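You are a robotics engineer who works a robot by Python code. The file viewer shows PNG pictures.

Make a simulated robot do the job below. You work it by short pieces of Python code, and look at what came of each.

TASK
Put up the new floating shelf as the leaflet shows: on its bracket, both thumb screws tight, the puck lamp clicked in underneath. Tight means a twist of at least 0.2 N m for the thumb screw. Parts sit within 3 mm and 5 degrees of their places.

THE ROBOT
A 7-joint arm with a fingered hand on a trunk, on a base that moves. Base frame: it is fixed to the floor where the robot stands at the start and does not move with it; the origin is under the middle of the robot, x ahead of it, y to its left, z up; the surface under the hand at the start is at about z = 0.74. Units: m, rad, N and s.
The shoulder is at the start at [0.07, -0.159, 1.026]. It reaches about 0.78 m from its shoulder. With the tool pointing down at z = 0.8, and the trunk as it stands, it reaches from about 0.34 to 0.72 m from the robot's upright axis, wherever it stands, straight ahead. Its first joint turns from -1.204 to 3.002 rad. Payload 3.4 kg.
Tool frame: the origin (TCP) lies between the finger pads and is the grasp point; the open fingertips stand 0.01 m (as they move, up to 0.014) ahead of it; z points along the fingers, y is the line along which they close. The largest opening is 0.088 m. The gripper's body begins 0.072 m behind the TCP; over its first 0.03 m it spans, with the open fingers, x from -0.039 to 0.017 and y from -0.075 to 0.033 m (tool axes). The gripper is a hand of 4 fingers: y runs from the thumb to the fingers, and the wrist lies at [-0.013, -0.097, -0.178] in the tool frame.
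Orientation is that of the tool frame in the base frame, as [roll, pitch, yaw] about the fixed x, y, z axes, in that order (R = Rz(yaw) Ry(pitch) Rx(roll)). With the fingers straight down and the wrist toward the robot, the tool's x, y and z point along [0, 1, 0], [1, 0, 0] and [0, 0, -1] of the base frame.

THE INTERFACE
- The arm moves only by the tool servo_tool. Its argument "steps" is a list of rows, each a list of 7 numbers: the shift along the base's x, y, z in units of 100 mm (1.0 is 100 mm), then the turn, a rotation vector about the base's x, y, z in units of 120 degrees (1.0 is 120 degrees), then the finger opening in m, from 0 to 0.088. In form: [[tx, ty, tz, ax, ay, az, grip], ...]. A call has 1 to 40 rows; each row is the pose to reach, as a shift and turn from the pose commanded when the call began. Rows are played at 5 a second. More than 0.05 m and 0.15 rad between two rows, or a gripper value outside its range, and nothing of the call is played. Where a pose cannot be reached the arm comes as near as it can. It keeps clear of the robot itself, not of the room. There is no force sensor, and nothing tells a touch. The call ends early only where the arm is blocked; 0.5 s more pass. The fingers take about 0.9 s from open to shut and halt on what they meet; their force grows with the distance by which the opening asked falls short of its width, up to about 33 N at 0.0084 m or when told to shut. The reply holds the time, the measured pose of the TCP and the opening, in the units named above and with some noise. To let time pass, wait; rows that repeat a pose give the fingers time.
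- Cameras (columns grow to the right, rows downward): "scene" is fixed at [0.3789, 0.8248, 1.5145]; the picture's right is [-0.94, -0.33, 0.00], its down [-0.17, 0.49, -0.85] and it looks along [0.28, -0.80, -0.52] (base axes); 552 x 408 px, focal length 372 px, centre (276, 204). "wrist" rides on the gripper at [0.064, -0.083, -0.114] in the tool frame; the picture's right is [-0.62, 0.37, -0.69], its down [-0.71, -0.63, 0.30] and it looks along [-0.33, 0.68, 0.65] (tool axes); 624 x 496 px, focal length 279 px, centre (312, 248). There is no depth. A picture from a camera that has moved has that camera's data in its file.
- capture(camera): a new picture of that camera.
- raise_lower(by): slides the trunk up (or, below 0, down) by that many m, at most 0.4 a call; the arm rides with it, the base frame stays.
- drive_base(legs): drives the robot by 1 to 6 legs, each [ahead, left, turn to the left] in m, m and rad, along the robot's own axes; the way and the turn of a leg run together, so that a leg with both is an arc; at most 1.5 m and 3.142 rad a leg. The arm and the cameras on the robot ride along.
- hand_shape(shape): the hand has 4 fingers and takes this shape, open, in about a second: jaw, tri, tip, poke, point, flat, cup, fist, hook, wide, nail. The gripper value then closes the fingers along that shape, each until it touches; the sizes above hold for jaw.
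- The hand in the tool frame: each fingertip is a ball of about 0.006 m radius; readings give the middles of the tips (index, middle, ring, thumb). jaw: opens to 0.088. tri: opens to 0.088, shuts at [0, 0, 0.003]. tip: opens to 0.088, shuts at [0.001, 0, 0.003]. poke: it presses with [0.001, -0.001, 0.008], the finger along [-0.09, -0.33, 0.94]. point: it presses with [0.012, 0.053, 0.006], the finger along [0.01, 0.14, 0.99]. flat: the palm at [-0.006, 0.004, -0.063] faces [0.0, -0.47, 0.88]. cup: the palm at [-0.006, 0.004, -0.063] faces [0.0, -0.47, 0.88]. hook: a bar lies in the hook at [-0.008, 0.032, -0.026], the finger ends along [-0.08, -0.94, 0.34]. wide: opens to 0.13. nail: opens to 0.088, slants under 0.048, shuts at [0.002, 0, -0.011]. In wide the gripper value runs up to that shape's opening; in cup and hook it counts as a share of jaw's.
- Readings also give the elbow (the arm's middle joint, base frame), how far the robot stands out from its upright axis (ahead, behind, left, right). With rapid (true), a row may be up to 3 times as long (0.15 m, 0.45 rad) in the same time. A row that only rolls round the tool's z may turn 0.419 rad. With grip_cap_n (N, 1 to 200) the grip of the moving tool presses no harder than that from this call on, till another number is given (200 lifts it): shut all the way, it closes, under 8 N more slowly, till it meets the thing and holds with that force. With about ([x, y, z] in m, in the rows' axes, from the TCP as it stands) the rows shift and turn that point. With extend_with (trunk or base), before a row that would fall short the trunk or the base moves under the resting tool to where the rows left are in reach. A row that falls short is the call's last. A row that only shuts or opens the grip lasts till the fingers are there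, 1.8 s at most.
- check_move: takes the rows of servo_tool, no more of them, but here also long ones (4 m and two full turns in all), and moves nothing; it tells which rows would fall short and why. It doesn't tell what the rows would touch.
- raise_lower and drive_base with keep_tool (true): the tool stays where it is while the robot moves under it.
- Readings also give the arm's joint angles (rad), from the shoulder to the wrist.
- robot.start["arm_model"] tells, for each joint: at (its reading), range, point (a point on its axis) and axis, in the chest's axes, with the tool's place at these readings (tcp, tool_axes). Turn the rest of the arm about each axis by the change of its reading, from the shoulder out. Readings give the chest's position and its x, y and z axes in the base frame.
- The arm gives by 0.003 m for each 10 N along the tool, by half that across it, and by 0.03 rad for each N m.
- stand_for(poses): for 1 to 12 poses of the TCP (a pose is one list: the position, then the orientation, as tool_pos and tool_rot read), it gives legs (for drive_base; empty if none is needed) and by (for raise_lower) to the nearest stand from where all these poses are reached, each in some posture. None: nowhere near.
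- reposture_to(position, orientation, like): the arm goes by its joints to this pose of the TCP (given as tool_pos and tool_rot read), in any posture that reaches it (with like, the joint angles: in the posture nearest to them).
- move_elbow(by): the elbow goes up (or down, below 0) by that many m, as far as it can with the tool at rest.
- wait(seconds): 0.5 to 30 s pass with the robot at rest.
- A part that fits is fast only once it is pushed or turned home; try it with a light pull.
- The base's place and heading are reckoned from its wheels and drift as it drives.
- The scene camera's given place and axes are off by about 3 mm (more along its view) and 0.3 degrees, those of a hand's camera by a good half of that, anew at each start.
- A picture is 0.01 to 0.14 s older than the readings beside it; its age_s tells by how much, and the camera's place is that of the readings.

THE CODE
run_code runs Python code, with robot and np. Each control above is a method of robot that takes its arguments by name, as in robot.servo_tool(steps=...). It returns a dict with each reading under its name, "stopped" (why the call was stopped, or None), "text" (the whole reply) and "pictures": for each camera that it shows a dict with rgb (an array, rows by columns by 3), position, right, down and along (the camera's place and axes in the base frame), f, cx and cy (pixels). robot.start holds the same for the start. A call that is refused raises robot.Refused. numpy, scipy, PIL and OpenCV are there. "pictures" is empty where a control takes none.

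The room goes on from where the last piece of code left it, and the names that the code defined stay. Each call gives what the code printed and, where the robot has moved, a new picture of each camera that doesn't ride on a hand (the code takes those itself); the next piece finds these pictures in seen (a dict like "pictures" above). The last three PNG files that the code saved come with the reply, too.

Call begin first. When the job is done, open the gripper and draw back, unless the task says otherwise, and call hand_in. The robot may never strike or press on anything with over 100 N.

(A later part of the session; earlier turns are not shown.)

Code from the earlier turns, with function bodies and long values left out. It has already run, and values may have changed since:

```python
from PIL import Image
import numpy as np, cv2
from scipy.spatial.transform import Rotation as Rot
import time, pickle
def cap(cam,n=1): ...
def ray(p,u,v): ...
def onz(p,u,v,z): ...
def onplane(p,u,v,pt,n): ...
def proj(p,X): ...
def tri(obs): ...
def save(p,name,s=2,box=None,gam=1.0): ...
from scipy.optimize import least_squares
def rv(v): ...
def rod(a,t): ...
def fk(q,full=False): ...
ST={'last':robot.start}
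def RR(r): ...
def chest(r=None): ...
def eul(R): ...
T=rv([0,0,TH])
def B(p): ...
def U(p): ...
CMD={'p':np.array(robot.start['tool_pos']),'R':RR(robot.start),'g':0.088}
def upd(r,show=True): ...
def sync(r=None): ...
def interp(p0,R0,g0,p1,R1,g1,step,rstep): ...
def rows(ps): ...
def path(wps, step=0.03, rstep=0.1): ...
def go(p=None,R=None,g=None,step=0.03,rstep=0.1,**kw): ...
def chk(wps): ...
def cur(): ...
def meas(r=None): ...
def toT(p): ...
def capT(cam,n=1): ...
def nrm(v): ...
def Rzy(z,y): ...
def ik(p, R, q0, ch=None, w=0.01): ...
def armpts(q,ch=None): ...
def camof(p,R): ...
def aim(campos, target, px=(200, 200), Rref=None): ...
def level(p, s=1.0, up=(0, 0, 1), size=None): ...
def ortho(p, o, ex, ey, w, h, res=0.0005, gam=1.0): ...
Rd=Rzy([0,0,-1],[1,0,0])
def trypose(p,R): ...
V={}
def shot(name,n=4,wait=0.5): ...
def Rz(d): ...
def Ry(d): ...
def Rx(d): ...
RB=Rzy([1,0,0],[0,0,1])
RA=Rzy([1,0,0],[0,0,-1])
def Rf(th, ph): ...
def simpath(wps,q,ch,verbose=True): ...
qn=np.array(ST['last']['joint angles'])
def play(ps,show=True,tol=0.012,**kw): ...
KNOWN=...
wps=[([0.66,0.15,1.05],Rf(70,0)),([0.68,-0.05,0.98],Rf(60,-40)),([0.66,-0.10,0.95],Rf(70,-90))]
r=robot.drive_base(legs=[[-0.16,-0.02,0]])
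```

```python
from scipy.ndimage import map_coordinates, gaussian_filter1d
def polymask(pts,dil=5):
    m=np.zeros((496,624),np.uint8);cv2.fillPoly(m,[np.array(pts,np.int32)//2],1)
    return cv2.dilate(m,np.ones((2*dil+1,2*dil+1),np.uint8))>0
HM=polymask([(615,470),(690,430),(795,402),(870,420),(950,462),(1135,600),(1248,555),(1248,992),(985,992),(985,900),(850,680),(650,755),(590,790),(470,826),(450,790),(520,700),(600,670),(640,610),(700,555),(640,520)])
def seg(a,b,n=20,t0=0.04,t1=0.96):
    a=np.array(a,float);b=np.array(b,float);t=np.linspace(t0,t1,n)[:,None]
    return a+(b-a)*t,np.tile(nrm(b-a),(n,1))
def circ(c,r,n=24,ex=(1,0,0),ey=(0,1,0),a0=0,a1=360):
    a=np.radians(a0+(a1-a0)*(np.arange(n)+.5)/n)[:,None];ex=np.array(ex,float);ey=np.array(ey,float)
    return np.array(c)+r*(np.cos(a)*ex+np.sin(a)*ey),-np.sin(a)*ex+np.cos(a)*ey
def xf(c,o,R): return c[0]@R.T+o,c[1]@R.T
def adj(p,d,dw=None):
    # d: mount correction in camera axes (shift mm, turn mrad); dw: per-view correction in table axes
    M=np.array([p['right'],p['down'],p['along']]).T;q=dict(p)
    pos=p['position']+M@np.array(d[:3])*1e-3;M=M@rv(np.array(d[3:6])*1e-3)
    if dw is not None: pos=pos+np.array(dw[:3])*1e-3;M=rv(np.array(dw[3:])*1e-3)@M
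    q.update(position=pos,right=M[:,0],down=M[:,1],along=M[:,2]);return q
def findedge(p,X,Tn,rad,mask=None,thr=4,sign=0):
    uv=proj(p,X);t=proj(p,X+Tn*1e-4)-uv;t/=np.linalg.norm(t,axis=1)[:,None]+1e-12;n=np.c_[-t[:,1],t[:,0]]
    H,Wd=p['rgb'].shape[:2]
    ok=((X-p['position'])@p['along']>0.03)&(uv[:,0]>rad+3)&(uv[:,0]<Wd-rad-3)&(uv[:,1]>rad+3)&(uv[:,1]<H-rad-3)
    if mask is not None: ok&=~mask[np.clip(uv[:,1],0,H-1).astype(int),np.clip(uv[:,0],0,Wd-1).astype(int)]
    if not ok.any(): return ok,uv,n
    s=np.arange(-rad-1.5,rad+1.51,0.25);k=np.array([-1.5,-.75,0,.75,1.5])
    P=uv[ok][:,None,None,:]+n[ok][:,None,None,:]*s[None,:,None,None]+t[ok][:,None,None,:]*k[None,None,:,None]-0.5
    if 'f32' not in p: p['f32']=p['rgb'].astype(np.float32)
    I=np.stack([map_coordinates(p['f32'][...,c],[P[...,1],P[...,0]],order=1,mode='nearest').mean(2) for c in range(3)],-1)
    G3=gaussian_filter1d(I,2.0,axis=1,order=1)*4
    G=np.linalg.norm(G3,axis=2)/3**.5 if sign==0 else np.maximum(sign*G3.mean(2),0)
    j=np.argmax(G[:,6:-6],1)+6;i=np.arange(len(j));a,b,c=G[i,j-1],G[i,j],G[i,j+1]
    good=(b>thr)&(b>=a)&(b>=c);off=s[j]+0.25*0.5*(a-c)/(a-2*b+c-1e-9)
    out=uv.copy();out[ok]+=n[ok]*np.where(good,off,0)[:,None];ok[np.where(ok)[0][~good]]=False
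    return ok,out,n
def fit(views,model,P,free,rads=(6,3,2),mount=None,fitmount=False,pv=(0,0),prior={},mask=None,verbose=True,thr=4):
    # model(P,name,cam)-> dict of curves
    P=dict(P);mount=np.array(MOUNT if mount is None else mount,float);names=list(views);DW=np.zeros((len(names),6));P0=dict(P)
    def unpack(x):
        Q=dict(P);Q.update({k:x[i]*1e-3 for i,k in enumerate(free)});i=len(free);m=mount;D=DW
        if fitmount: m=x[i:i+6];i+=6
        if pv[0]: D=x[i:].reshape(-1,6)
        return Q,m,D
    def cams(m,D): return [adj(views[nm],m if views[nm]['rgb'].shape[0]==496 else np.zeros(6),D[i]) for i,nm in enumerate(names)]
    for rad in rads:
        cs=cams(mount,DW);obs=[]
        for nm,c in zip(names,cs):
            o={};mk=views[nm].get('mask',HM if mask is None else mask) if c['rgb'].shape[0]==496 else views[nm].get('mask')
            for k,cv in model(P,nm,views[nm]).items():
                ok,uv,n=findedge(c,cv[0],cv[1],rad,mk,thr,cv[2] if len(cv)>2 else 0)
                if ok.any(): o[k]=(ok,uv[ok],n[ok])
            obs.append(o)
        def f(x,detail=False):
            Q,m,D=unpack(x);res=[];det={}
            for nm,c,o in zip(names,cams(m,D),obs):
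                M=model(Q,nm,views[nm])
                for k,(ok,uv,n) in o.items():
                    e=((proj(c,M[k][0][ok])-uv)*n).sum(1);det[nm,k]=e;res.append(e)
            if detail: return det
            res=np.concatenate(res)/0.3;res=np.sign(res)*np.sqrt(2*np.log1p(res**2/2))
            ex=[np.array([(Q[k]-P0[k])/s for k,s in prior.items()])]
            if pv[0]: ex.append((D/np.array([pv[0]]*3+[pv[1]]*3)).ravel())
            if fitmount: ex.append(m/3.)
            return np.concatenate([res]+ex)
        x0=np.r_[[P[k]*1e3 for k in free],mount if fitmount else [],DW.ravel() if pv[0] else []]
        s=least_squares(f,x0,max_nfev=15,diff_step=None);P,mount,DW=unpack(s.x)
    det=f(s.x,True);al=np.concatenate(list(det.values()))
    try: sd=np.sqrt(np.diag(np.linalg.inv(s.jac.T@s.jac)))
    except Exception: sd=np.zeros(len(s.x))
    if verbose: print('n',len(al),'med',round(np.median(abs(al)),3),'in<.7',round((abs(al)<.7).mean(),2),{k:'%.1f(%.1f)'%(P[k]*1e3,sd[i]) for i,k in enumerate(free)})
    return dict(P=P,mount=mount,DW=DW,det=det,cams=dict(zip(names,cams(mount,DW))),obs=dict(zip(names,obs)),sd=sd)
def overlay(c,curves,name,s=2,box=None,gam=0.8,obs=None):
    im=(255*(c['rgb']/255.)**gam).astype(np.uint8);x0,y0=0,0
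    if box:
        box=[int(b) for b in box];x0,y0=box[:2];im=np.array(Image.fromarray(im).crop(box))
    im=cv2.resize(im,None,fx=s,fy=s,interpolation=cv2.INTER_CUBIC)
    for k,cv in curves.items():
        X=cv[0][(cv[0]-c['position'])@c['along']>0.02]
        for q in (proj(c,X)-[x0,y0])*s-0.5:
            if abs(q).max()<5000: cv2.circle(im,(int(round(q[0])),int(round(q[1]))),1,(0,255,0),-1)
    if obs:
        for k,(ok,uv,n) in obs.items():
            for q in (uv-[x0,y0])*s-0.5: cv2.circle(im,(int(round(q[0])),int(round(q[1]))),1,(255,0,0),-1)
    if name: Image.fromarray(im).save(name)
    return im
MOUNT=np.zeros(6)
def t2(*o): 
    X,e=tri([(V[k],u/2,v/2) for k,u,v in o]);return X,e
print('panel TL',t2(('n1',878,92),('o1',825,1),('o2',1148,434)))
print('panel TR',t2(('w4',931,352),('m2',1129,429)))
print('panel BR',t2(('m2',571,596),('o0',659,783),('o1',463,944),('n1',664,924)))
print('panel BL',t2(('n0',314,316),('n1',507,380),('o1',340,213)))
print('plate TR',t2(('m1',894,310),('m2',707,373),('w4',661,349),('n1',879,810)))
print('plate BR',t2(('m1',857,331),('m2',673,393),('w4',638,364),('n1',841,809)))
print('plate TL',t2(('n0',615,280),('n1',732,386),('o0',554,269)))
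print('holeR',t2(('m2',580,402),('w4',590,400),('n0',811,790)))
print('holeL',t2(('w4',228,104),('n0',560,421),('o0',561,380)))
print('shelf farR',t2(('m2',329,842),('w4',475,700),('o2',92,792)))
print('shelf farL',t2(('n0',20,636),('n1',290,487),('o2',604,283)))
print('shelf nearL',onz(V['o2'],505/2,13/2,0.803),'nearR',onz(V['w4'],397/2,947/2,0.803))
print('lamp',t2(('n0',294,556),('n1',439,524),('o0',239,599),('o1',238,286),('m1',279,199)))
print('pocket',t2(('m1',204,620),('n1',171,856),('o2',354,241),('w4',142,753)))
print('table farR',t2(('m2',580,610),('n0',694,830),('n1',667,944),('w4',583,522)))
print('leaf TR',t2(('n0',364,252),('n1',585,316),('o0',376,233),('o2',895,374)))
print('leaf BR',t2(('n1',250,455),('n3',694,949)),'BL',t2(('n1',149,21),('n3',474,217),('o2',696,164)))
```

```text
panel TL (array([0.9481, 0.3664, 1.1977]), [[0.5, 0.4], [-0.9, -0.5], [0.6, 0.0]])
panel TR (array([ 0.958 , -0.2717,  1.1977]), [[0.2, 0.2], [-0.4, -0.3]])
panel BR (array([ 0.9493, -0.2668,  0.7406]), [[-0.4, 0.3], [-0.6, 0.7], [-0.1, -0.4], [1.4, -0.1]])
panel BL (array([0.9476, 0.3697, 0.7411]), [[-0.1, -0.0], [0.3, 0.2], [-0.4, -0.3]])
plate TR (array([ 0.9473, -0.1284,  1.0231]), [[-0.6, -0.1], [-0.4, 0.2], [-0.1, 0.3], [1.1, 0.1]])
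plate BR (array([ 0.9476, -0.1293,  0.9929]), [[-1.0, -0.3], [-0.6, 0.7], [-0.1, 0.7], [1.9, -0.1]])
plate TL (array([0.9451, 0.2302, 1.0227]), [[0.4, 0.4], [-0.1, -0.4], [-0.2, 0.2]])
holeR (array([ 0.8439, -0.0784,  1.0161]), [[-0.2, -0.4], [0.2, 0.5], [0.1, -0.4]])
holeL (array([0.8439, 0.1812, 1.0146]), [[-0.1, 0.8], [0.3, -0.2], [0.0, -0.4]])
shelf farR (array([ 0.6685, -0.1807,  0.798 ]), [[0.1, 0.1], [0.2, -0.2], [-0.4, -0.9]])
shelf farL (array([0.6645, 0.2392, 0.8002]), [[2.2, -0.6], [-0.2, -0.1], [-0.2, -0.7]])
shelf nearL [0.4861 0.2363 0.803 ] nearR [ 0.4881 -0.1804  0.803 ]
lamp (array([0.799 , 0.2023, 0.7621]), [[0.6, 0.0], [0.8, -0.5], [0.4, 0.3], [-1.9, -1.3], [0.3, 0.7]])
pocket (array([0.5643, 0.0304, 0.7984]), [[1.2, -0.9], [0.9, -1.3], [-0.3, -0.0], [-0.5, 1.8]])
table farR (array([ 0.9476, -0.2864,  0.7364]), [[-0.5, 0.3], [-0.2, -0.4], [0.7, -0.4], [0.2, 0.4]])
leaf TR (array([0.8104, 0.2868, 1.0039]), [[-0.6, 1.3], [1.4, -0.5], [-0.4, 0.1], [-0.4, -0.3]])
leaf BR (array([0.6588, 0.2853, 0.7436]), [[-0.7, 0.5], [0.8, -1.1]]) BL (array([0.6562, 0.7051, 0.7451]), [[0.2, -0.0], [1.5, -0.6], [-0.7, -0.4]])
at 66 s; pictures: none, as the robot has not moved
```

```python
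def frame(o,yaw): return np.array(o,float),rv([0,0,yaw])
def env(P,nm,c):
    M={};o,R=frame([P['wu'],P['wv'],0],P['wyaw']);cp=(c['position']-o)@R   # origin: panel face, bracket centre
    a,b=P['pl'],P['pr']
    if cp[1]<a: M['pL']=seg([0,a,0.76],[0,a,P['pt']],16)
    if cp[1]>b: M['pR']=seg([0,b,0.76],[0,b,P['pt']],16)
    if cp[2]<P['pt']-0.01: M['pT']=seg([0,a,P['pt']],[0,b,P['pt']],20)
    else: M['pTb']=seg([P['pth'],a,P['pt']],[P['pth'],b,P['pt']],20)
    h=P['bh']/2;z=P['bz'];t=-P['bt'];L=P['bL']/2
    # silhouette edges of the plate
    M['bB']=seg([t if cp[2]>z-h else 0,-0.10,z-h],[t if cp[2]>z-h else 0,0.10,z-h],14)
    if cp[2]<z+h: M['bT']=seg([t,-0.10,z+h],[t,0.10,z+h],14)
    if cp[1]<L: M['bL']=seg([t,L,z-h],[t,L,z+h],3,.25,.75)
    if cp[1]>-L: M['bR']=seg([t,-L,z-h],[t,-L,z+h],3,.25,.75)
    M['tR']=seg([-0.25,P['tr'],P['tz']],[-0.01,P['tr'],P['tz']],10)
    M={k:xf(v,o,R) for k,v in M.items()}
    o,R=frame([P['lu'],P['lv'],P['lz']],P['lyaw']);e=np.array([np.sin(P['lt']),0,np.cos(P['lt'])])*P['lh'];w=np.array([0,P['lw'],0])
    if c['position'][1]>P['lv']: M['lR']=xf(seg([0,0,0],e,14),o,R)
    if ((c['position']-o)@R-e)@nrm(e)<0: M['lT']=xf(seg(e,e+w,14),o,R)
    if c['position'][1]<P['lv']+P['lw']: M['lL']=xf(seg(w,w+e,14),o,R)
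    return M
def shelf_top(P,nm,c):
    o,R=frame([P['su'],P['sv'],P['sz']],P['syaw']);cp=(c['position']-o)@R;a=P['sW']/2;b=P['sL']/2;t=P['sT'];M={}
    M['sF']=seg([-a,-b,0 if cp[0]>-a else -t],[-a,b,0 if cp[0]>-a else -t],24)
    M['sB']=seg([a,-b,0],[a,b,0],24)
    if cp[0]>a+0.09: M['sB2']=seg([a,-b,-t],[a,b,-t],24)
    if cp[1]<b: M['sL']=seg([-a,b,0],[a,b,0],14)
    if cp[1]>-b: M['sR']=seg([-a,-b,0],[a,-b,0],14)
    if a<cp[0]<a+0.09: del M['sB']
    d=cp[:2]-[P['ku'],0];an=np.degrees(np.arctan2(d[1],d[0]))
    if np.linalg.norm(d)>0.06:
        M['kN']=circ([P['ku'],0,0],P['kr'],10,a0=an-50,a1=an+50)
        M['kF']=circ([P['ku'],0,-P['kd']],P['kr'],10,a0=an+130,a1=an+230)
    return {k:xf(v,o,R) for k,v in M.items()}
def lampm(P,nm,c):
    return {'lens':circ([P['au'],P['av'],P['az']],P['ar'],16)+(0,)} if nm not in('n3',) else {}
def allm(P,nm,c): return {**env(P,nm,c),**shelf_top(P,nm,c),**lampm(P,nm,c)}
P=dict(wu=.949,wv=.051,wyaw=0.007,pl=.318,pr=-.318,pt=1.1977,pth=.012,bh=.03,bz=1.008,bt=.003,bL=.36,tr=-.337,tz=.738,
 lu=.6588,lv=.2853,lz=.7436,lyaw=.007,lt=.5236,lh=.301,lw=.42,su=.5765,sv=.0295,sz=.80,syaw=.007,sW=.18,sL=.42,sT=.038,ku=-.01,kr=.025,kd=.012,au=.799,av=.2023,az=.7621,ar=.023)
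t0=time.time()
F=fit(V,allm,P,list(P),rads=(4,3,2),fitmount=True,pv=(0.7,1.5),prior={k:0.02 for k in P})
print(time.time()-t0,F['mount']);print(np.round(F['DW'],1))
for nm in V: print(nm,{k[1]:(len(e),round(float(np.median(e)),1)) for k,e in F['det'].items() if k[0]==nm})
```

```text
n 847 med 0.061 in<.7 0.97 {'wu': '950.3(0.6)', 'wv': '51.4(0.6)', 'wyaw': '6.9(1.4)', 'pl': '319.9(0.5)', 'pr': '-320.4(0.6)', 'pt': '1200.4(1.2)', 'pth': '14.9(1.4)', 'bh': '29.0(17.9)', 'bz': '1010.0(9.0)', 'bt': '5.1(0.4)', 'bL': '360.7(0.6)', 'tr': '-338.6(0.8)', 'tz': '740.0(1.4)', 'lu': '658.3(7.2)', 'lv': '286.1(0.7)', 'lz': '745.1(12.3)', 'lyaw': '8.9(2.1)', 'lt': '525.0(1.5)', 'lh': '302.0(14.2)', 'lw': '419.7(1.2)', 'su': '576.2(0.4)', 'sv': '29.2(0.4)', 'sz': '803.3(1.3)', 'syaw': '6.0(1.2)', 'sW': '180.2(0.3)', 'sL': '420.4(0.6)', 'sT': '39.1(0.2)', 'ku': '-9.9(0.1)', 'kr': '25.5(0.1)', 'kd': '12.9(0.2)', 'au': '801.1(0.5)', 'av': '201.5(0.5)', 'az': '764.5(1.3)', 'ar': '23.6(0.1)'}
69.51244497299194 [ 1.2381 -0.3484 -0.374   2.13    0.9919 -1.1356]
[[-1.  -0.2 -0.5  0.5  0.5 -0.7]
 [ 0.4 -0.4  0.2  0.3  1.1 -0.1]
 [-0.5  0.   0.1  0.1 -0.3  0. ]
 [ 1.3 -0.3 -0.2  0.1  1.8 -0.4]
 [-0.8  0.2  0.1  0.3  0.8 -0.6]
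 [ 0.7  0.2 -0.8  0.2  0.1 -0. ]
 [-0.7 -0.4  1.2 -0.1 -1.2 -0.3]
 [-0.3 -0.2  0.9 -0.3 -0.5  0.6]
 [ 0.9  0.5  0.4  0.3 -1.5  0.7]
 [-0.4  0.2 -0.2  0.4 -0.6  1.4]
 [ 0.   0.2 -0.4  0.4  0.7  0.7]
 [ 0.4 -0.  -0.8  1.1 -0.2  0.1]]
w4 {'pR': (5, 0.0), 'pTb': (9, -0.0), 'bB': (14, 0.0), 'bR': (3, 0.0), 'tR': (9, -0.0), 'sF': (13, 0.1), 'sB': (12, -0.2), 'sR': (11, 0.0), 'lens': (16, 0.0)}
b1 {'tR': (8, -0.1), 'sF': (7, -0.0), 'sB': (9, 0.1), 'sB2': (12, 0.1), 'kN': (6, -0.1), 'kF': (5, 0.1)}
b2 {'tR': (7, -0.0), 'sF': (4, 0.1), 'sB': (5, -0.2), 'sB2': (8, 0.9), 'sR': (5, -0.0)}
m1 {'pR': (7, 0.0), 'pT': (4, 0.1), 'bB': (12, 0.0), 'bR': (3, -0.0), 'sF': (9, -0.1), 'sB': (23, 0.1), 'sR': (6, -0.0), 'kN': (8, 0.1), 'kF': (10, 0.0), 'lens': (16, -0.0)}
m2 {'pR': (6, 0.1), 'pTb': (7, -0.0), 'bB': (13, 0.0), 'bR': (3, -0.1), 'tR': (3, -0.1), 'sB': (11, -0.0), 'sR': (5, -0.0)}
n0 {'pL': (10, -0.0), 'pR': (8, 0.0), 'pTb': (9, -0.0), 'bB': (1, -0.1), 'bL': (3, -0.0), 'bR': (1, 0.1), 'tR': (6, 0.1), 'sB': (15, 0.1), 'lens': (16, 0.1)}
n1 {'pL': (16, -0.0), 'pR': (8, 0.0), 'pTb': (10, -0.0), 'bL': (3, 0.0), 'bR': (3, 0.1), 'tR': (2, 0.0), 'lL': (1, -0.1), 'sB': (20, -0.0), 'sL': (11, -0.0), 'kN': (10, -0.0), 'kF': (10, -0.0), 'lens': (16, -0.0)}
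n2 {'lR': (12, 0.1), 'lT': (7, 0.0), 'lL': (14, -0.0), 'lens': (16, -0.0)}
n3 {'lR': (6, -0.0), 'lT': (8, 0.0), 'lL': (12, 0.0)}
o0 {'pL': (6, 0.1), 'pR': (8, -0.1), 'pT': (12, -0.0), 'bB': (4, 0.0), 'bL': (3, 0.1), 'tR': (7, -0.0), 'lT': (3, -0.0), 'sB': (14, -0.0), 'lens': (16, -0.0)}
o1 {'pL': (15, 0.0), 'pR': (12, -0.0), 'pT': (13, -0.0), 'bB': (6, 0.0), 'bL': (1, 0.1), 'sB': (18, 0.0), 'lens': (16, -0.0)}
o2 {'pL': (6, 0.0), 'pT': (5, -0.0), 'bB': (3, 0.1), 'lT': (9, -0.1), 'lL': (14, -0.4), 'sF': (17, 0.0), 'sB': (24, 0.0), 'sL': (14, -0.1), 'sR': (2, -0.0), 'kN': (10, -0.0), 'kF': (10, -0.1), 'lens': (11, -0.1)}
at 66 s; pictures: none, as the robot has not moved
```

```python
MOUNT=F['mount'];PE=F['P'];VC=F['cams']
def rods(P,nm,c,full=False):
    o,R=frame([P['wu'],P['wv'],0],P['wyaw']);cp=(c['position']-o)@R;M={}
    for s,n in((1,'L'),(-1,'R')):
        v=s*P['rs']/2+P['rv'];w=P['rw']/2;h=P['rh']/2;z=P['rz'];u0=-P['rl']+0.008;u1=-0.03
        cs=[(v+a*w,z+b*h) for a in(-1,1) for b in(-1,1)]
        mid=np.array([v,z])-cp[1:];ang=[np.arctan2(mid[0]*(q[1]-cp[2])-mid[1]*(q[0]-cp[1]),mid@(np.array(q)-cp[1:])) for q in cs]
        for tag,i in(('a',np.argmin(ang)),('b',np.argmax(ang))):
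            M['r'+n+tag]=seg([u0,*cs[i]],[u1,*cs[i]],10)
        if full:
            t=-P['rl']
            for i,(a,b) in enumerate([(0,1),(1,3),(3,2),(2,0)]): M['t'+n+str(i)]=seg([t,*cs[a]],[t,*cs[b]],2 if i%2==0 else 5,0,1)
            M['h'+n]=circ([P['hu'],v,z+h],0.003,8)
    return {k:xf(v,o,R) for k,v in M.items()}
PE.update(rs=.26,rv=0.,rw=.024,rh=.010,rz=1.011,rl=.135,hu=-.105)
vs={k:VC[k] for k in ['w4','m1','m2','n0','n1','o0','o1','o2']}
G=fit(vs,rods,PE,['rs','rv','rw','rh','rz'],rads=(3,2,1.5),mount=np.zeros(6),thr=3)
PE=G['P']
ims=[]
for k,s in [('w4',1),('m2',-1),('n0',1),('o0',1),('o2',-1),('o1',1)]:
    c=proj(VC[k],[0.83,0.051+s*.13,1.011]);ims.append(overlay(VC[k],rods(PE,k,VC[k],True),None,8,(int(c[0])-32,int(c[1])-32,int(c[0])+32,int(c[1])+32),0.6))
Image.fromarray(np.vstack([np.hstack(ims[:3]),np.hstack(ims[3:])])).save('rods.png')
o,R=frame([PE['su'],PE['sv'],PE['sz']],PE['syaw'])
a=[ortho(VC[k],o+R@[PE['sW']/2,-0.13,-0.0195],R[:,1],[0,0,1],0.10,0.05,0.0001,gam=0.5) for k in('b1','b2')]
Image.fromarray(np.vstack(a)).save('slot.png')
```

```text
n 149 med 0.175 in<.7 0.92 {'rs': '260.6(0.1)', 'rv': '-0.0(0.0)', 'rw': '20.0(0.1)', 'rh': '9.8(0.1)', 'rz': '1010.6(0.1)'}
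at 66 s; pictures: rods.png, slot.png
```

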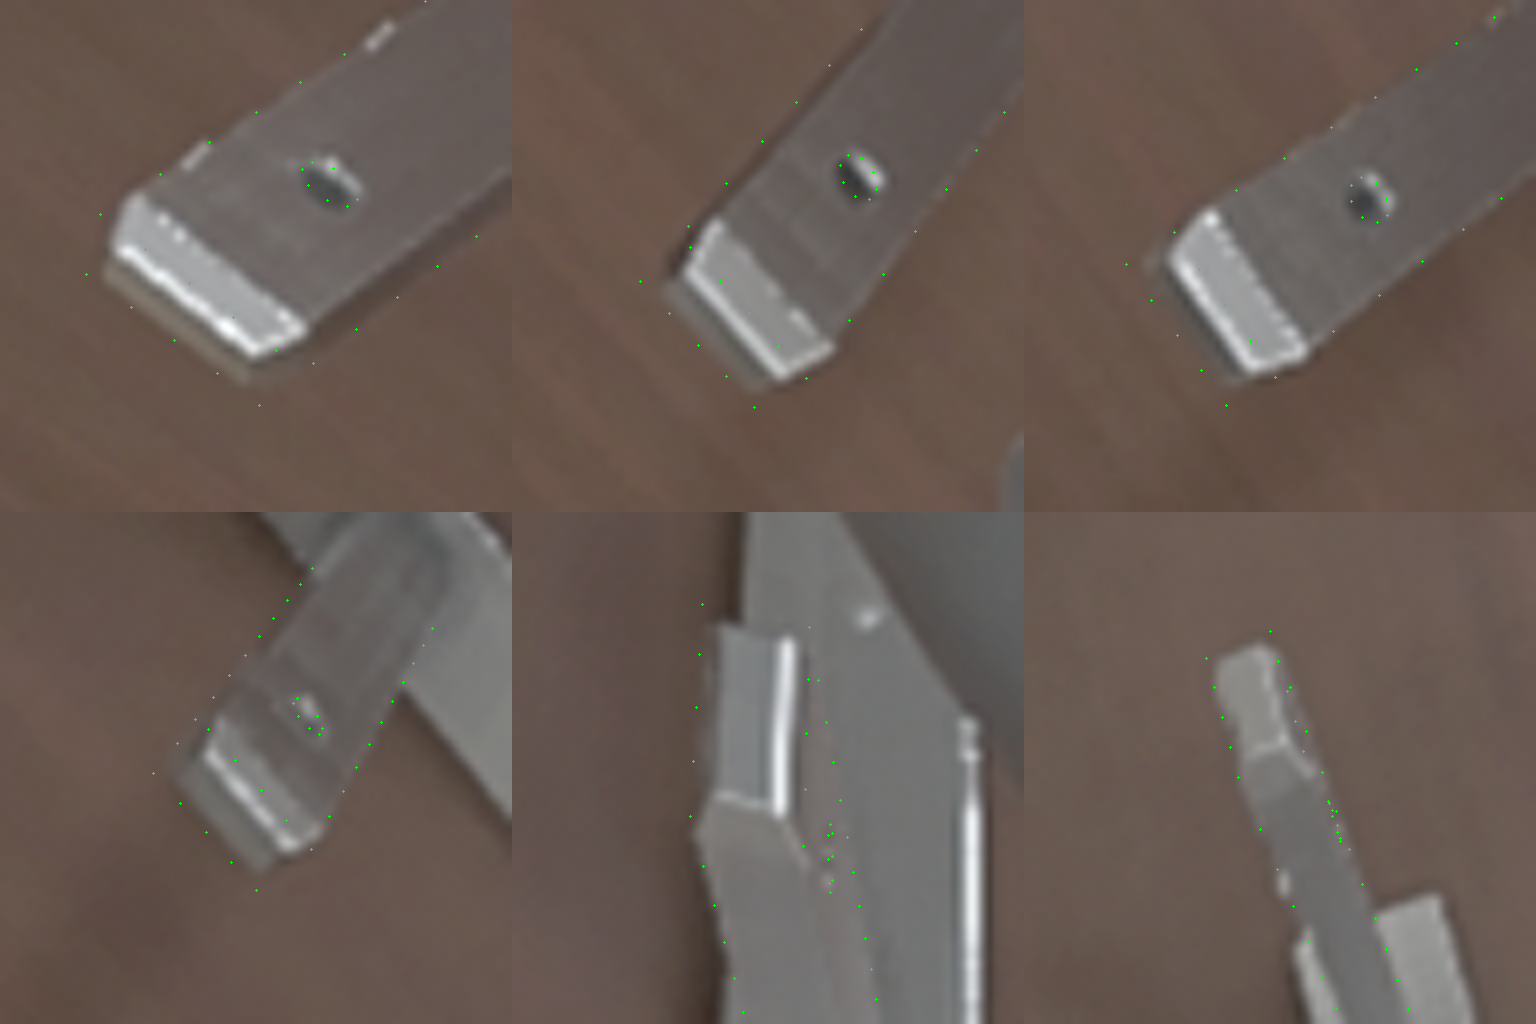

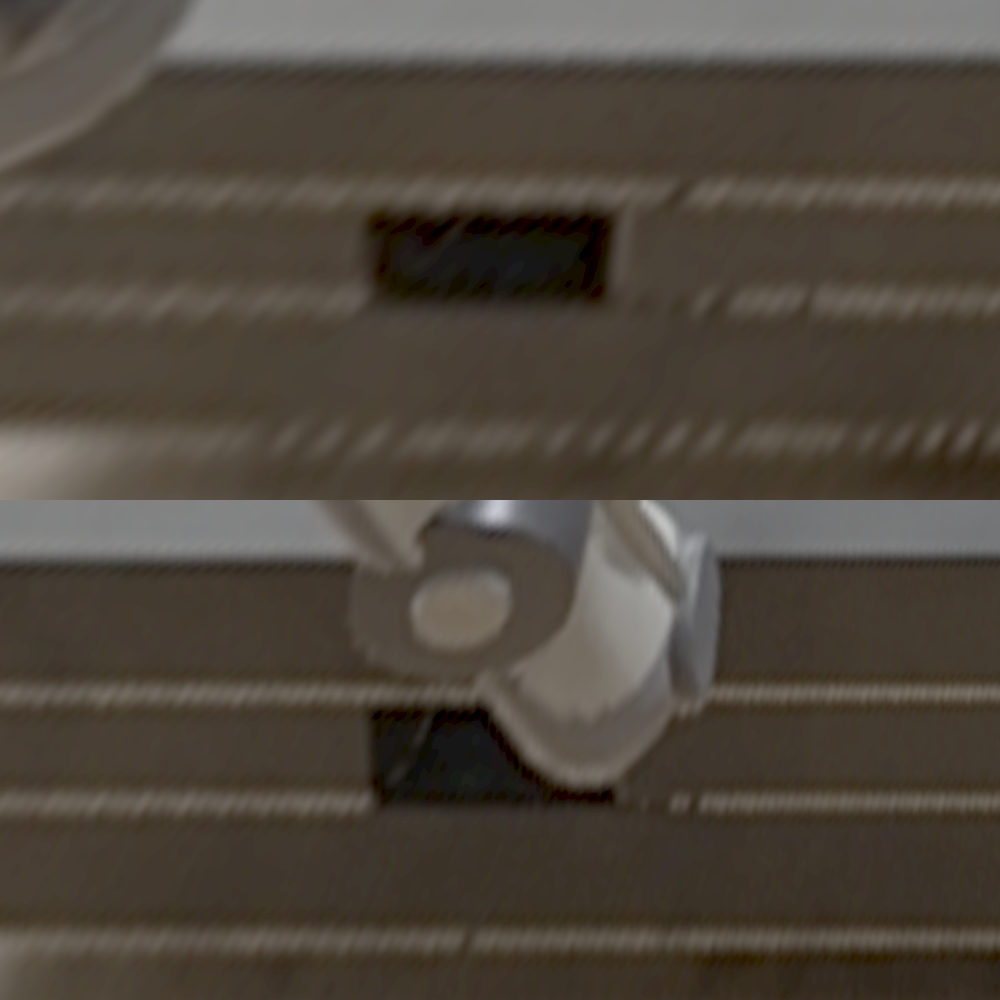

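```python
PE['sT']=0.038
print(U(chest()[0]))
qn=np.array(ST['last']['joint angles'])
for th in (70,45,20):
  for sg in (1,-1):
    wps=[([0.58,0.03,1.02],Rf(th,0))]+[([0.58,0.03,1.02],Rf(th,sg*a)) for a in (60,120,180)]+[([0.55,0.03,0.95],Rf(th/2,sg*180)),([0.45,0.03,0.9],Rf(0,sg*180)),([0.45,0.03,0.785],RA),([0.525,0.03,0.785],RA)]
    print(th,sg,chk(wps).split('fingertips')[0])
```

```text
[0.0351 0.1914 1.1788]
70 1 every row is in reach

70 -1 every row is in reach

45 1 would fall short: row 1, 2, 3, 4, 5, 6, 7, 8 (row 1: joint 1, 5 at its end (1 is at the shoulder); short by 0.082 m and 0.209 rad; another posture of the arm reaches the last pose; with extend_with the robot looks for a place from which the rows are in reach)

45 -1 would fall short: row 1, 2, 3, 4, 5, 6, 7, 8 (row 1: joint 1, 5 at its end (1 is at the shoulder); short by 0.082 m and 0.209 rad; another posture of the arm reaches the last pose; with extend_with the robot looks for a place from which the rows are in reach)

20 1 would fall short: row 1, 2, 3, 4, 5, 6, 7, 8 (row 1: joint 1, 5 at its end (1 is at the shoulder); short by 0.084 m and 0.559 rad; another posture of the arm reaches the last pose; with extend_with the robot looks for a place from which the rows are in reach)

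20 -1 would fall short: row 1, 2, 3, 4, 5, 6, 7, 8 (row 1: joint 1, 5 at its end (1 is at the shoulder); short by 0.084 m and 0.559 rad; another posture of the arm reaches the last pose; with extend_with the robot looks for a place from which the rows are in reach)
at 66 s; pictures: scene
```

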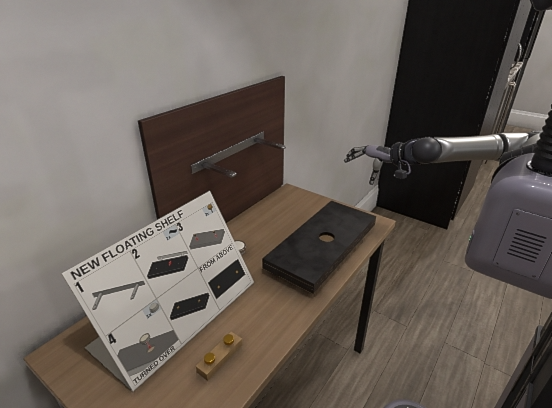

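```python
HA=np.array([0,0.6018,0.7986])
def flipwps(pw,th=45,sg=1):
    # from RA-tilted to RB, the wrist kept near pw while rolling about the hand's own axis
    R1=Ry(th)@RA;a=R1@HA;out=[]
    for d in (0,45,90,135,180):
        R=rv(a*np.radians(-sg*d))@R1;out.append((np.array(pw)+R@np.array([0.0126,0.0969,0.1778]),R))
    return out
for cz in (1.0,1.1,1.18):
  ch=(np.array([0.035,0.19,cz]),np.eye(3))
  for sg in (1,):
    print(cz,sg)
    fw=flipwps([0.48,0.03,1.2],40,sg)
    wps=[([0.45,0.03,0.785],RA),([0.45,0.03,0.785],RA),([0.525,0.03,0.785],RA),([0.53,0.03,0.9],RA),([0.53,0.03,0.97],Ry(25)@RA)]+fw+[([0.58,0.04,1.0],Rf(60,0)),([0.62,0.05,1.01],Rf(30,0)),([0.66,0.05,1.01],RB),([0.81,0.05,1.01],RB)]
    simpath(wps,np.array([1.4,0.6,0.5,2.0,-0.5,1.3,2.6]),ch)
for p,R in fw: print(p,R[2])
```

```text
1.0 1
[0.45 0.03 0.78] [2.19 0.12 0.12 2.46 0.11 1.24 2.95] 0.0465 el [0.35 0.   1.14] wr [0.3  0.05 0.85]
[0.52 0.03 0.78] [2.33 0.14 0.09 2.36 0.08 0.96 2.94] 0.0082 el [ 0.33 -0.    1.17] wr [0.35 0.04 0.88]
[0.53 0.03 0.9 ] [2.82 0.1  0.07 2.45 0.19 0.56 2.9 ] 0.0 el [0.22 0.01 1.26] wr [0.35 0.04 1.  ]
[0.53 0.03 0.97] [2.88 0.68 0.49 2.11 1.95 0.9  0.95] 0.0004 el [ 0.19 -0.13  1.21] wr [0.41 0.04 1.13]
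[0.55 0.02 1.01] [2.71 0.62 0.64 1.68 2.27 1.28 0.61] 0.0 el [ 0.22 -0.11  1.21] wr [0.48 0.03 1.2 ]
[0.55 0.04 1.01] [ 2.64  0.69  0.76  1.68  2.18  1.35 -0.12] 0.0 el [ 0.23 -0.13  1.19] wr [0.48 0.03 1.2 ]
[0.54 0.06 1.01] [ 2.57  0.74  0.87  1.68  2.11  1.41 -0.87] 0.0 el [ 0.24 -0.14  1.18] wr [0.48 0.03 1.2 ]
[0.51 0.06 1.  ] [ 2.5   0.77  0.97  1.68  2.05  1.46 -1.63] 0.0 el [ 0.25 -0.15  1.17] wr [0.48 0.03 1.2 ]
[0.5  0.04 1.  ] [ 2.44  0.8   1.05  1.68  2.    1.51 -2.39] 0.0 el [ 0.25 -0.15  1.15] wr [0.48 0.03 1.2 ]
[0.58 0.04 1.  ] [ 2.42  1.06  0.99  2.16  0.87  1.   -1.78] 0.0 el [ 0.22 -0.2   1.11] wr [0.41 0.03 1.11]
[0.62 0.05 1.01] [ 2.12  1.04  1.01  2.19 -0.08  1.1  -1.26] 0.0 el [ 0.25 -0.2   1.07] wr [0.42 0.04 1.02]
[0.66 0.05 1.01] [ 1.83  0.85  0.97  1.86 -0.8   1.41 -0.84] 0.0 el [ 0.3  -0.16  1.04] wr [0.48 0.04 0.91]
[0.81 0.05 1.01] [ 1.65  0.42  1.02  0.95 -0.79  1.09 -0.47] 0.0 el [ 0.37 -0.06  1.01] wr [0.63 0.04 0.91]
1.1 1
[0.45 0.03 0.78] [ 1.7   0.72  0.39  2.34 -0.17  1.35  2.39] 0.0 el [ 0.32 -0.14  1.1 ] wr [0.27 0.04 0.88]
[0.52 0.03 0.78] [ 1.76  0.67  0.46  2.13 -0.05  1.12  2.37] 0.0 el [ 0.33 -0.13  1.12] wr [0.35 0.04 0.88]
[0.53 0.03 0.9 ] [2.22 0.77 0.41 2.37 0.25 1.02 2.18] 0.0 el [ 0.29 -0.15  1.21] wr [0.35 0.04 1.  ]
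[0.53 0.03 0.97] [2.64 0.7  0.45 2.22 1.53 0.75 1.27] 0.0001 el [ 0.23 -0.14  1.28] wr [0.41 0.04 1.13]
[0.55 0.02 1.01] [2.54 0.72 0.65 1.86 2.03 1.1  0.77] 0.0 el [ 0.25 -0.14  1.27] wr [0.48 0.03 1.2 ]
[0.55 0.04 1.01] [2.48 0.77 0.74 1.86 1.97 1.16 0.02] 0.0 el [ 0.25 -0.15  1.26] wr [0.48 0.03 1.2 ]
[0.54 0.06 1.01] [ 2.42  0.81  0.82  1.86  1.92  1.21 -0.75] 0.0 el [ 0.26 -0.16  1.24] wr [0.48 0.03 1.2 ]
[0.51 0.06 1.  ] [ 2.37  0.84  0.88  1.86  1.88  1.25 -1.52] 0.0 el [ 0.26 -0.16  1.23] wr [0.48 0.03 1.2 ]
[0.5  0.04 1.  ] [ 2.33  0.86  0.94  1.86  1.85  1.29 -2.29] 0.0 el [ 0.26 -0.16  1.23] wr [0.48 0.03 1.2 ]
[0.58 0.04 1.  ] [ 2.19  1.08  0.91  2.23  0.48  0.99 -1.53] 0.0 el [ 0.24 -0.2   1.17] wr [0.41 0.03 1.11]
[0.62 0.05 1.01] [ 1.88  0.99  0.92  2.14 -0.39  1.21 -1.06] 0.0 el [ 0.27 -0.19  1.14] wr [0.42 0.04 1.02]
[0.66 0.05 1.01] [ 1.6   0.74  0.91  1.7  -0.92  1.57 -0.72] 0.0 el [ 0.33 -0.14  1.09] wr [0.48 0.04 0.91]
[0.81 0.05 1.01] [ 1.41  0.27  0.98  0.66 -0.86  1.18 -0.3 ] 0.0001 el [ 0.37 -0.02  1.04] wr [0.63 0.04 0.91]
1.18 1
[0.45 0.03 0.78] [ 1.41  0.63  0.46  2.07 -0.27  1.34  2.48] 0.0 el [ 0.33 -0.12  1.12] wr [0.27 0.04 0.88]
[0.52 0.03 0.78] [ 1.48  0.58  0.52  1.87 -0.16  1.11  2.47] 0.0 el [ 0.34 -0.11  1.13] wr [0.35 0.04 0.88]
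[0.53 0.03 0.9 ] [1.88 0.72 0.47 2.21 0.03 1.09 2.29] 0.0 el [ 0.32 -0.14  1.22] wr [0.35 0.04 1.  ]
[0.53 0.03 0.97] [2.45 0.56 0.34 2.21 1.15 0.58 1.66] 0.0001 el [ 0.28 -0.11  1.35] wr [0.41 0.04 1.13]
[0.55 0.02 1.01] [2.4  0.69 0.57 1.92 1.88 0.91 0.88] 0.0001 el [ 0.27 -0.13  1.33] wr [0.48 0.03 1.2 ]
[0.55 0.04 1.01] [2.36 0.74 0.64 1.92 1.83 0.96 0.11] 0.0 el [ 0.27 -0.14  1.32] wr [0.48 0.03 1.2 ]
[0.54 0.06 1.01] [ 2.32  0.78  0.69  1.92  1.79  1.   -0.66] 0.0 el [ 0.28 -0.15  1.31] wr [0.48 0.03 1.2 ]
[0.51 0.06 1.  ] [ 2.28  0.8   0.74  1.92  1.76  1.04 -1.44] 0.0 el [ 0.28 -0.16  1.3 ] wr [0.48 0.03 1.2 ]
[0.5  0.04 1.  ] [ 2.25  0.83  0.78  1.92  1.74  1.06 -2.22] 0.0 el [ 0.28 -0.16  1.29] wr [0.48 0.03 1.2 ]
[0.58 0.04 1.  ] [ 1.99  1.02  0.82  2.2   0.17  1.   -1.3 ] 0.0 el [ 0.26 -0.2   1.23] wr [0.41 0.03 1.11]
[0.62 0.05 1.01] [ 1.69  0.89  0.85  2.02 -0.56  1.32 -0.9 ] 0.0 el [ 0.3  -0.17  1.19] wr [0.42 0.04 1.02]
[0.66 0.05 1.01] [ 1.41  0.61  0.87  1.47 -0.94  1.68 -0.6 ] 0.0 el [ 0.34 -0.11  1.12] wr [0.48 0.04 0.91]
[0.81 0.05 1.01] [ 1.17  0.07  0.93  0.2  -0.88  1.13 -0.1 ] 0.0179 el [0.36 0.03 1.06] wr [0.62 0.04 0.92]
[0.5539 0.0174 1.0115] [ 0.     -0.766  -0.6428]
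[0.5541 0.042  1.0115] [ 0.1591 -0.7134 -0.6824]
[0.5373 0.0596 1.0077] [ 0.2249 -0.5864 -0.7782]
[0.5133 0.0599 1.0021] [ 0.1591 -0.4594 -0.8739]
[0.4962 0.0426 0.9982] [ 0.     -0.4068 -0.9135]
at 66 s; pictures: none, as the robot has not moved
```

```python
def repost(p,R,like):
    r=robot.reposture_to(position=B(p).tolist(),orientation=eul(T@R),like=list(map(float,like)))
    CMD['p'],CMD['R']=B(p),T@R;upd(r)
    if r['stopped']: print(r['text']);sync(r)
    return r
def trunk(by,keep=False):
    r=robot.raise_lower(by=by,keep_tool=keep)
    if not keep: CMD['p']=CMD['p']+[0,0,by]
    upd(r);print('chest',U(r['chest position']));return r
go([0.52,-0.02,1.12],Rf(70,0))
q,e1,e2=ik([0.55,0.04,1.12],Rf(50,0),np.array([1.9,1.0,0.85,2.1,-0.2,1.1,-1.1]));print(q,e1,e2)
repost([0.55,0.04,1.12],Rf(50,0),q)
trunk(-0.08)
print(chk([([0.62,0.05,1.01],Rf(25,0)),([0.66,0.05,1.01],RB),([0.82,0.05,1.01],RB)]))
```

```text
t 67.2 stop None posT [ 0.5228 -0.0204  1.1183] err mm [ 2.8 -0.4 -1.7] rerr deg [0.1 0.1 0.3] open 0.0876 q [ 2.63  1.42  0.75  2.32 -2.14 -1.04  1.06]
[ 2.2267  1.2538  0.9316  2.4269  0.2999  1.0971 -1.5182] 2.274289328425134e-05 0.00014986638022603836
t 70.5 stop None posT [0.5486 0.0403 1.1188] err mm [-1.4  0.3 -1.2] rerr deg [ 0.3  0.  -0.1] open 0.0876 q [ 2.26  1.24  0.9   2.43  0.3   1.1  -1.49]
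t 72.0 stop None posT [0.5507 0.0399 1.0397] err mm [ 0.7 -0.1 -0.3] rerr deg [ 0.4 -0.1 -0.2] open 0.0876 q [ 2.28  1.24  0.89  2.43  0.32  1.1  -1.5 ]
chest [0.0365 0.1933 1.0962]
every row is in reach
fingertips at the last pose, as now bent (base frame): [[0.802, -0.188, 1.059], [0.799, -0.202, 1.06], [0.792, -0.215, 1.06], [0.8, -0.193, 0.96]]
at 72 s; pictures: scene
```

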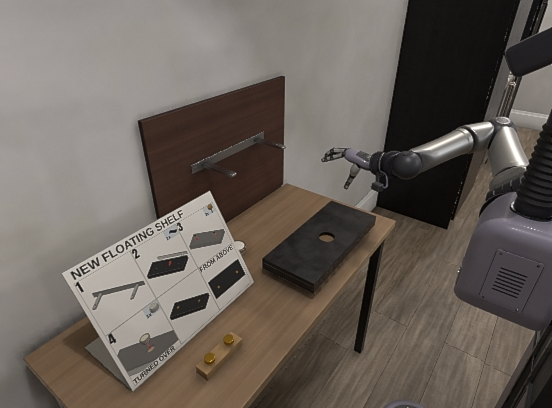

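```python
V2={};V1=V;V=V2
shot('a0')
play(path([([0.62,0.05,1.01],Rf(25,0))]));shot('a1')
go([0.66,0.05,1.01],RB);p=shot('a2');save(p,'w1.png')
go(g=0.04);p=shot('a3');save(p,'w2.png');print(ST['last']['fingertips'],ST['last']['opening'])
S=capT('scene',4);c=proj(S,cur()[0]);save(S,'s.png',8,(int(c[0])-40,int(c[1])-50,int(c[0])+110,int(c[1])+70),0.8)
```

```text
t 74.1 stop None posT [0.6205 0.0504 1.0107] err mm [0.5 0.4 0.7] rerr deg [0.1 0.1 0.3] open 0.0876 q [ 1.9   0.99  0.84  2.14 -0.5   1.28 -0.99]
t 76.3 stop None posT [0.6605 0.0507 1.0105] err mm [0.5 0.7 0.5] rerr deg [-0.1 -0.2 -0.2] open 0.0876 q [ 1.67  0.76  0.85  1.74 -0.88  1.59 -0.72]
t 78.4 stop None posT [0.6609 0.0507 1.0106] err mm [0.9 0.7 0.6] rerr deg [-0.1 -0.1 -0.2] open 0.0381 q [ 1.67  0.76  0.85  1.74 -0.88  1.59 -0.72]
[[0.0048, 0.0256, 0.004], [-0.0086, 0.0264, 0.0039], [-0.0223, 0.0254, -0.0004], [-0.0006, -0.0273, 0.0032]] 0.0388
at 79 s; pictures: scene, w1.png, w2.png, s.png
```

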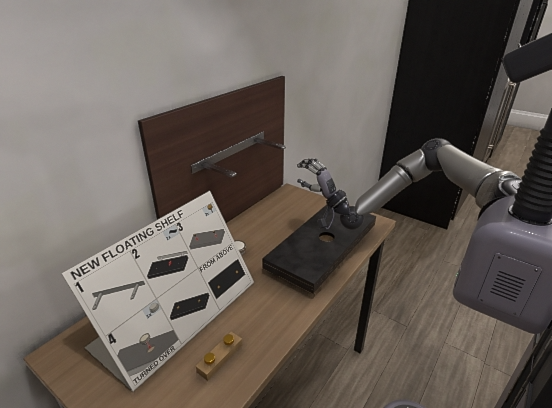

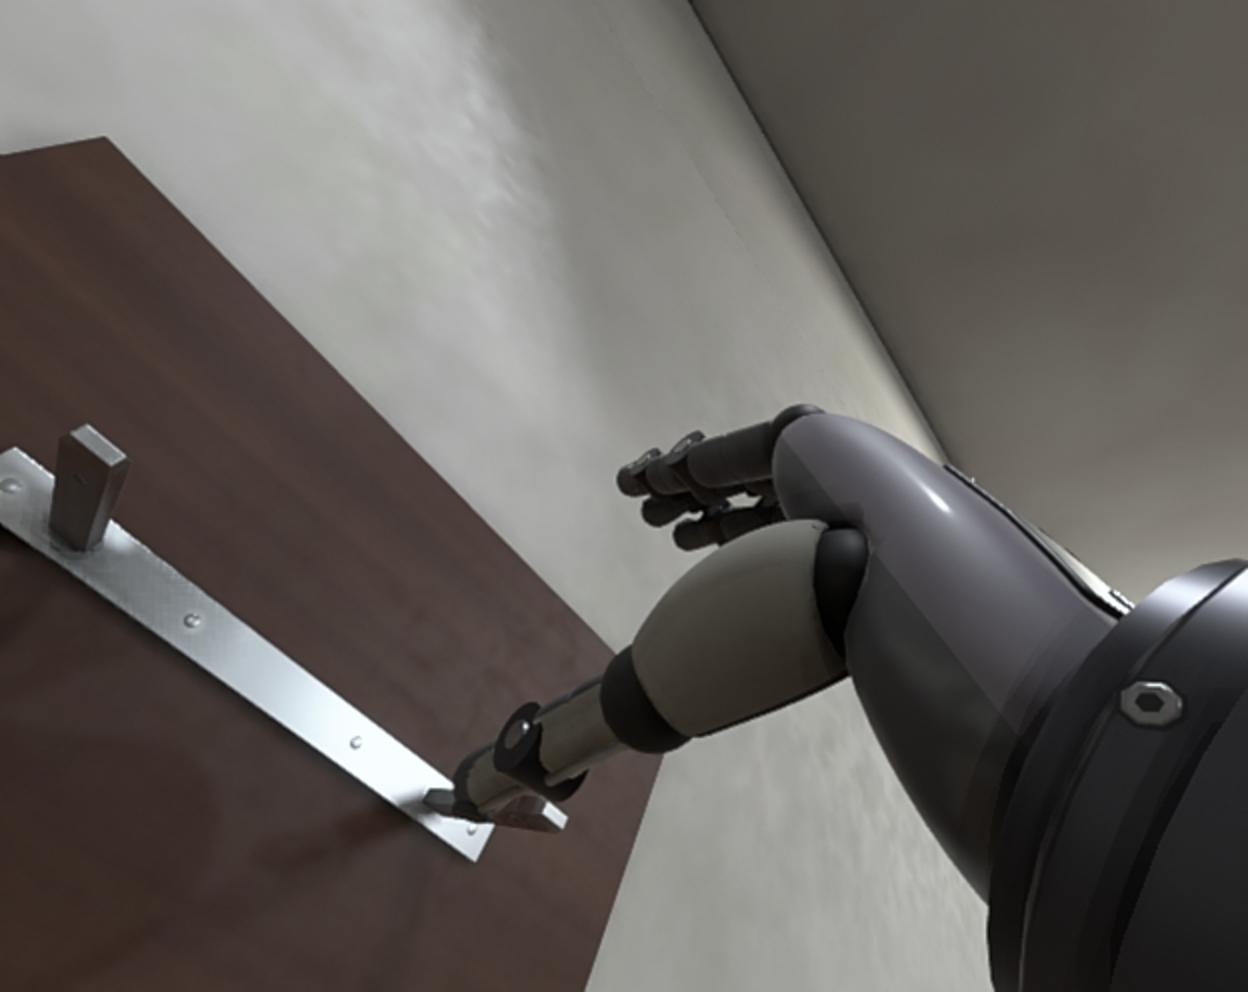

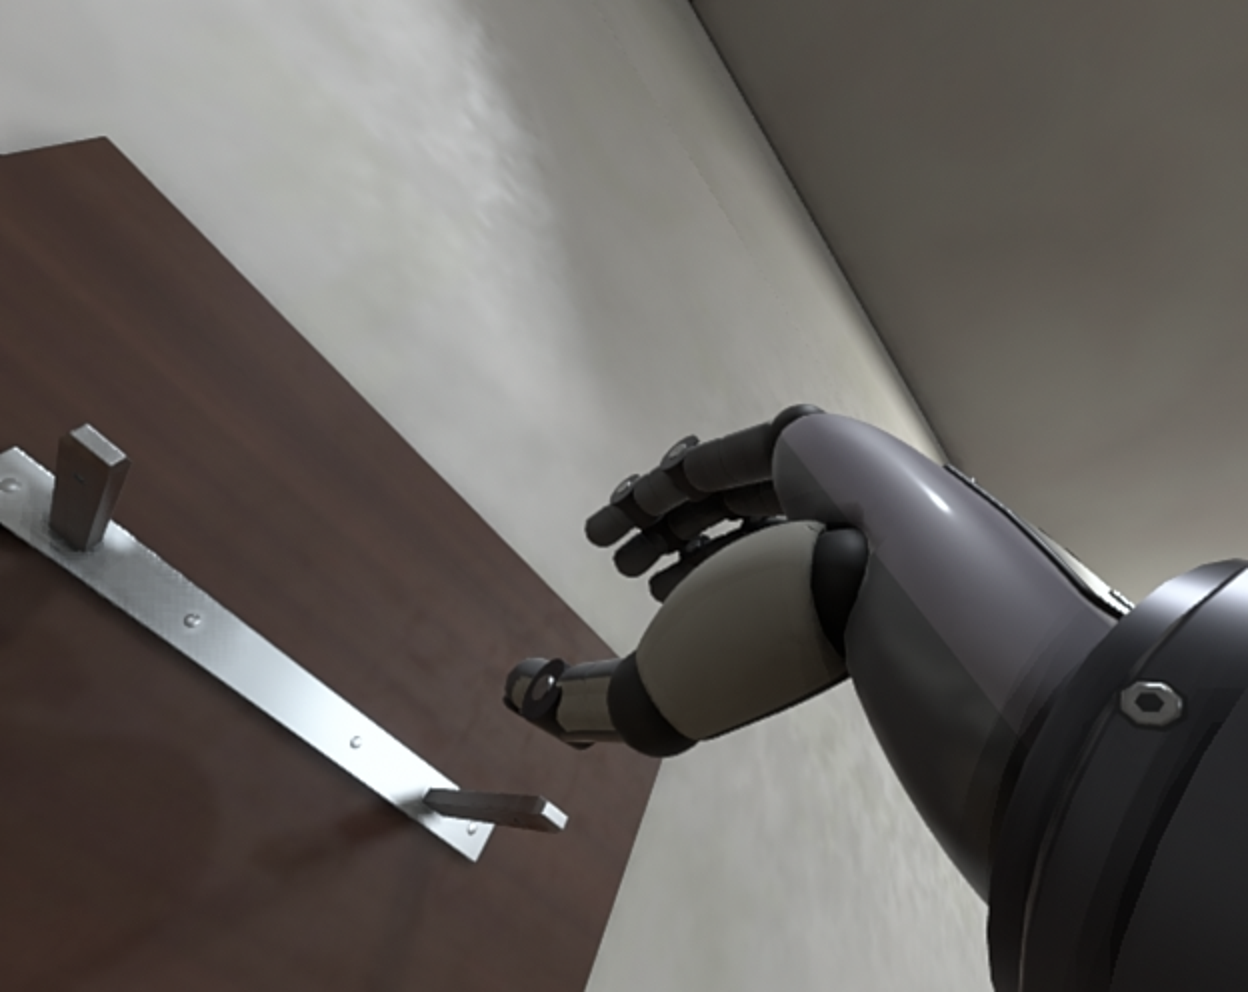

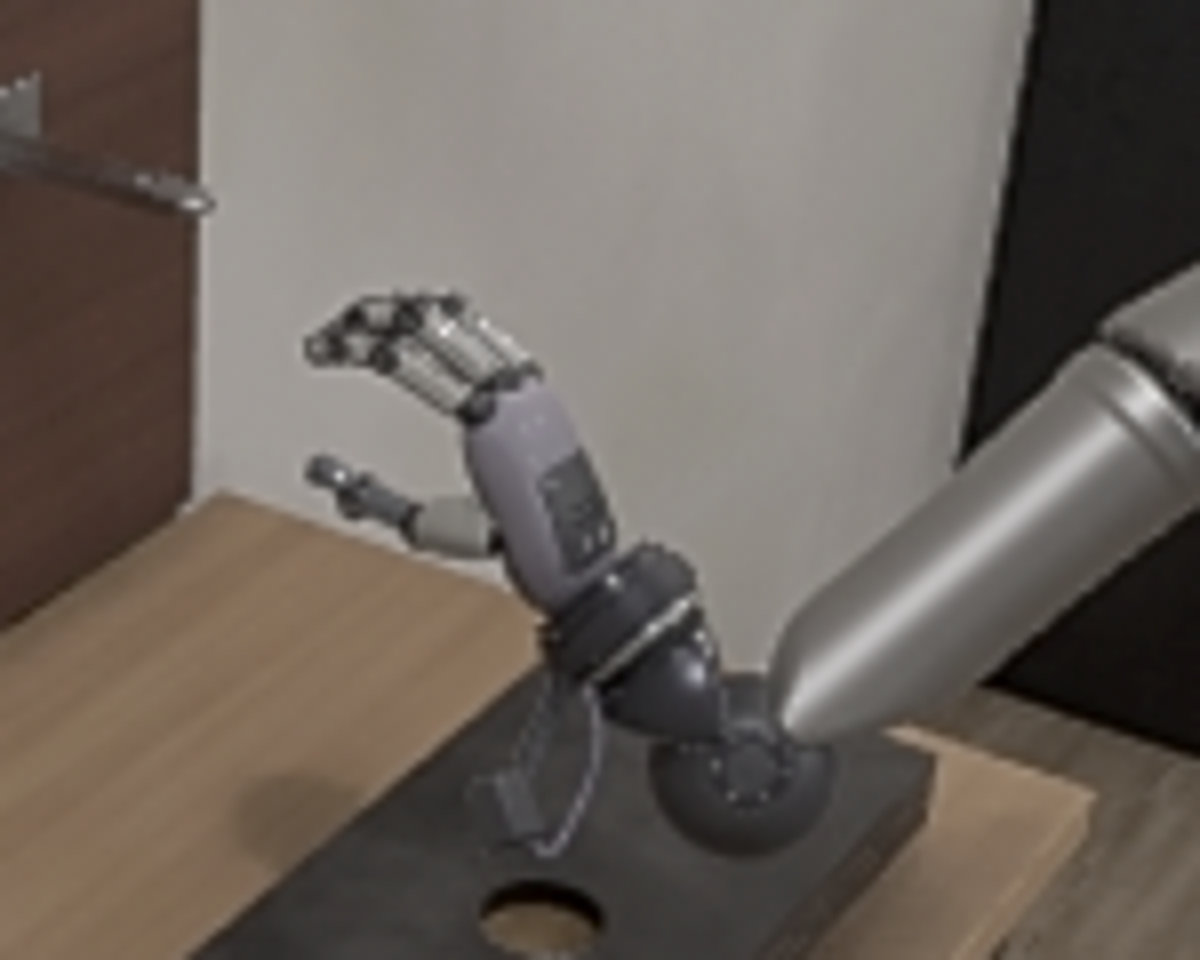

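```python
def toolcam(p):
    c=adj(camof(np.zeros(3),np.eye(3)),MOUNT);c['rgb']=p['rgb'];return c
def grid(im,w,h,res,cx,cy,step=0.01):
    im=im.copy()
    for k in range(-100,200):
        x=int((k*step-(cx-w/2))/res);y=int(((cy+h/2)-k*step)/res)
        if 0<=x<im.shape[1]: im[::3,x]=(0,255,0);cv2.putText(im,str(round(k*step*1000)),(x+2,12),0,0.4,(255,255,0))
        if 0<=y<im.shape[0]: im[y,::3]=(0,255,0);cv2.putText(im,str(round(k*step*1000)),(2,y-2),0,0.4,(255,255,0))
    return im
ims=[]
for k in('a2','a3'):
    ims.append(grid(ortho(toolcam(V[k]),[0.006,0.005,-0.04],[0,0,1],[0,1,0],0.13,0.16,0.0002,0.6),0.13,0.16,0.0002,-0.04,0.005))
Image.fromarray(np.hstack(ims)).save('prof.png')
p,R=meas();c=dict(S)
for k in['right','down','along']: c[k]=S[k]@R
c['position']=(S['position']-p)@R
Image.fromarray(grid(ortho(c,[0.006,-0.03,-0.09],[0,0,1],[0,1,0],0.26,0.24,0.00025,0.7),0.26,0.24,0.00025,-0.09,-0.03,0.02)).save('prof2.png')
```

```text
at 79 s; pictures: prof.png, prof2.png
```

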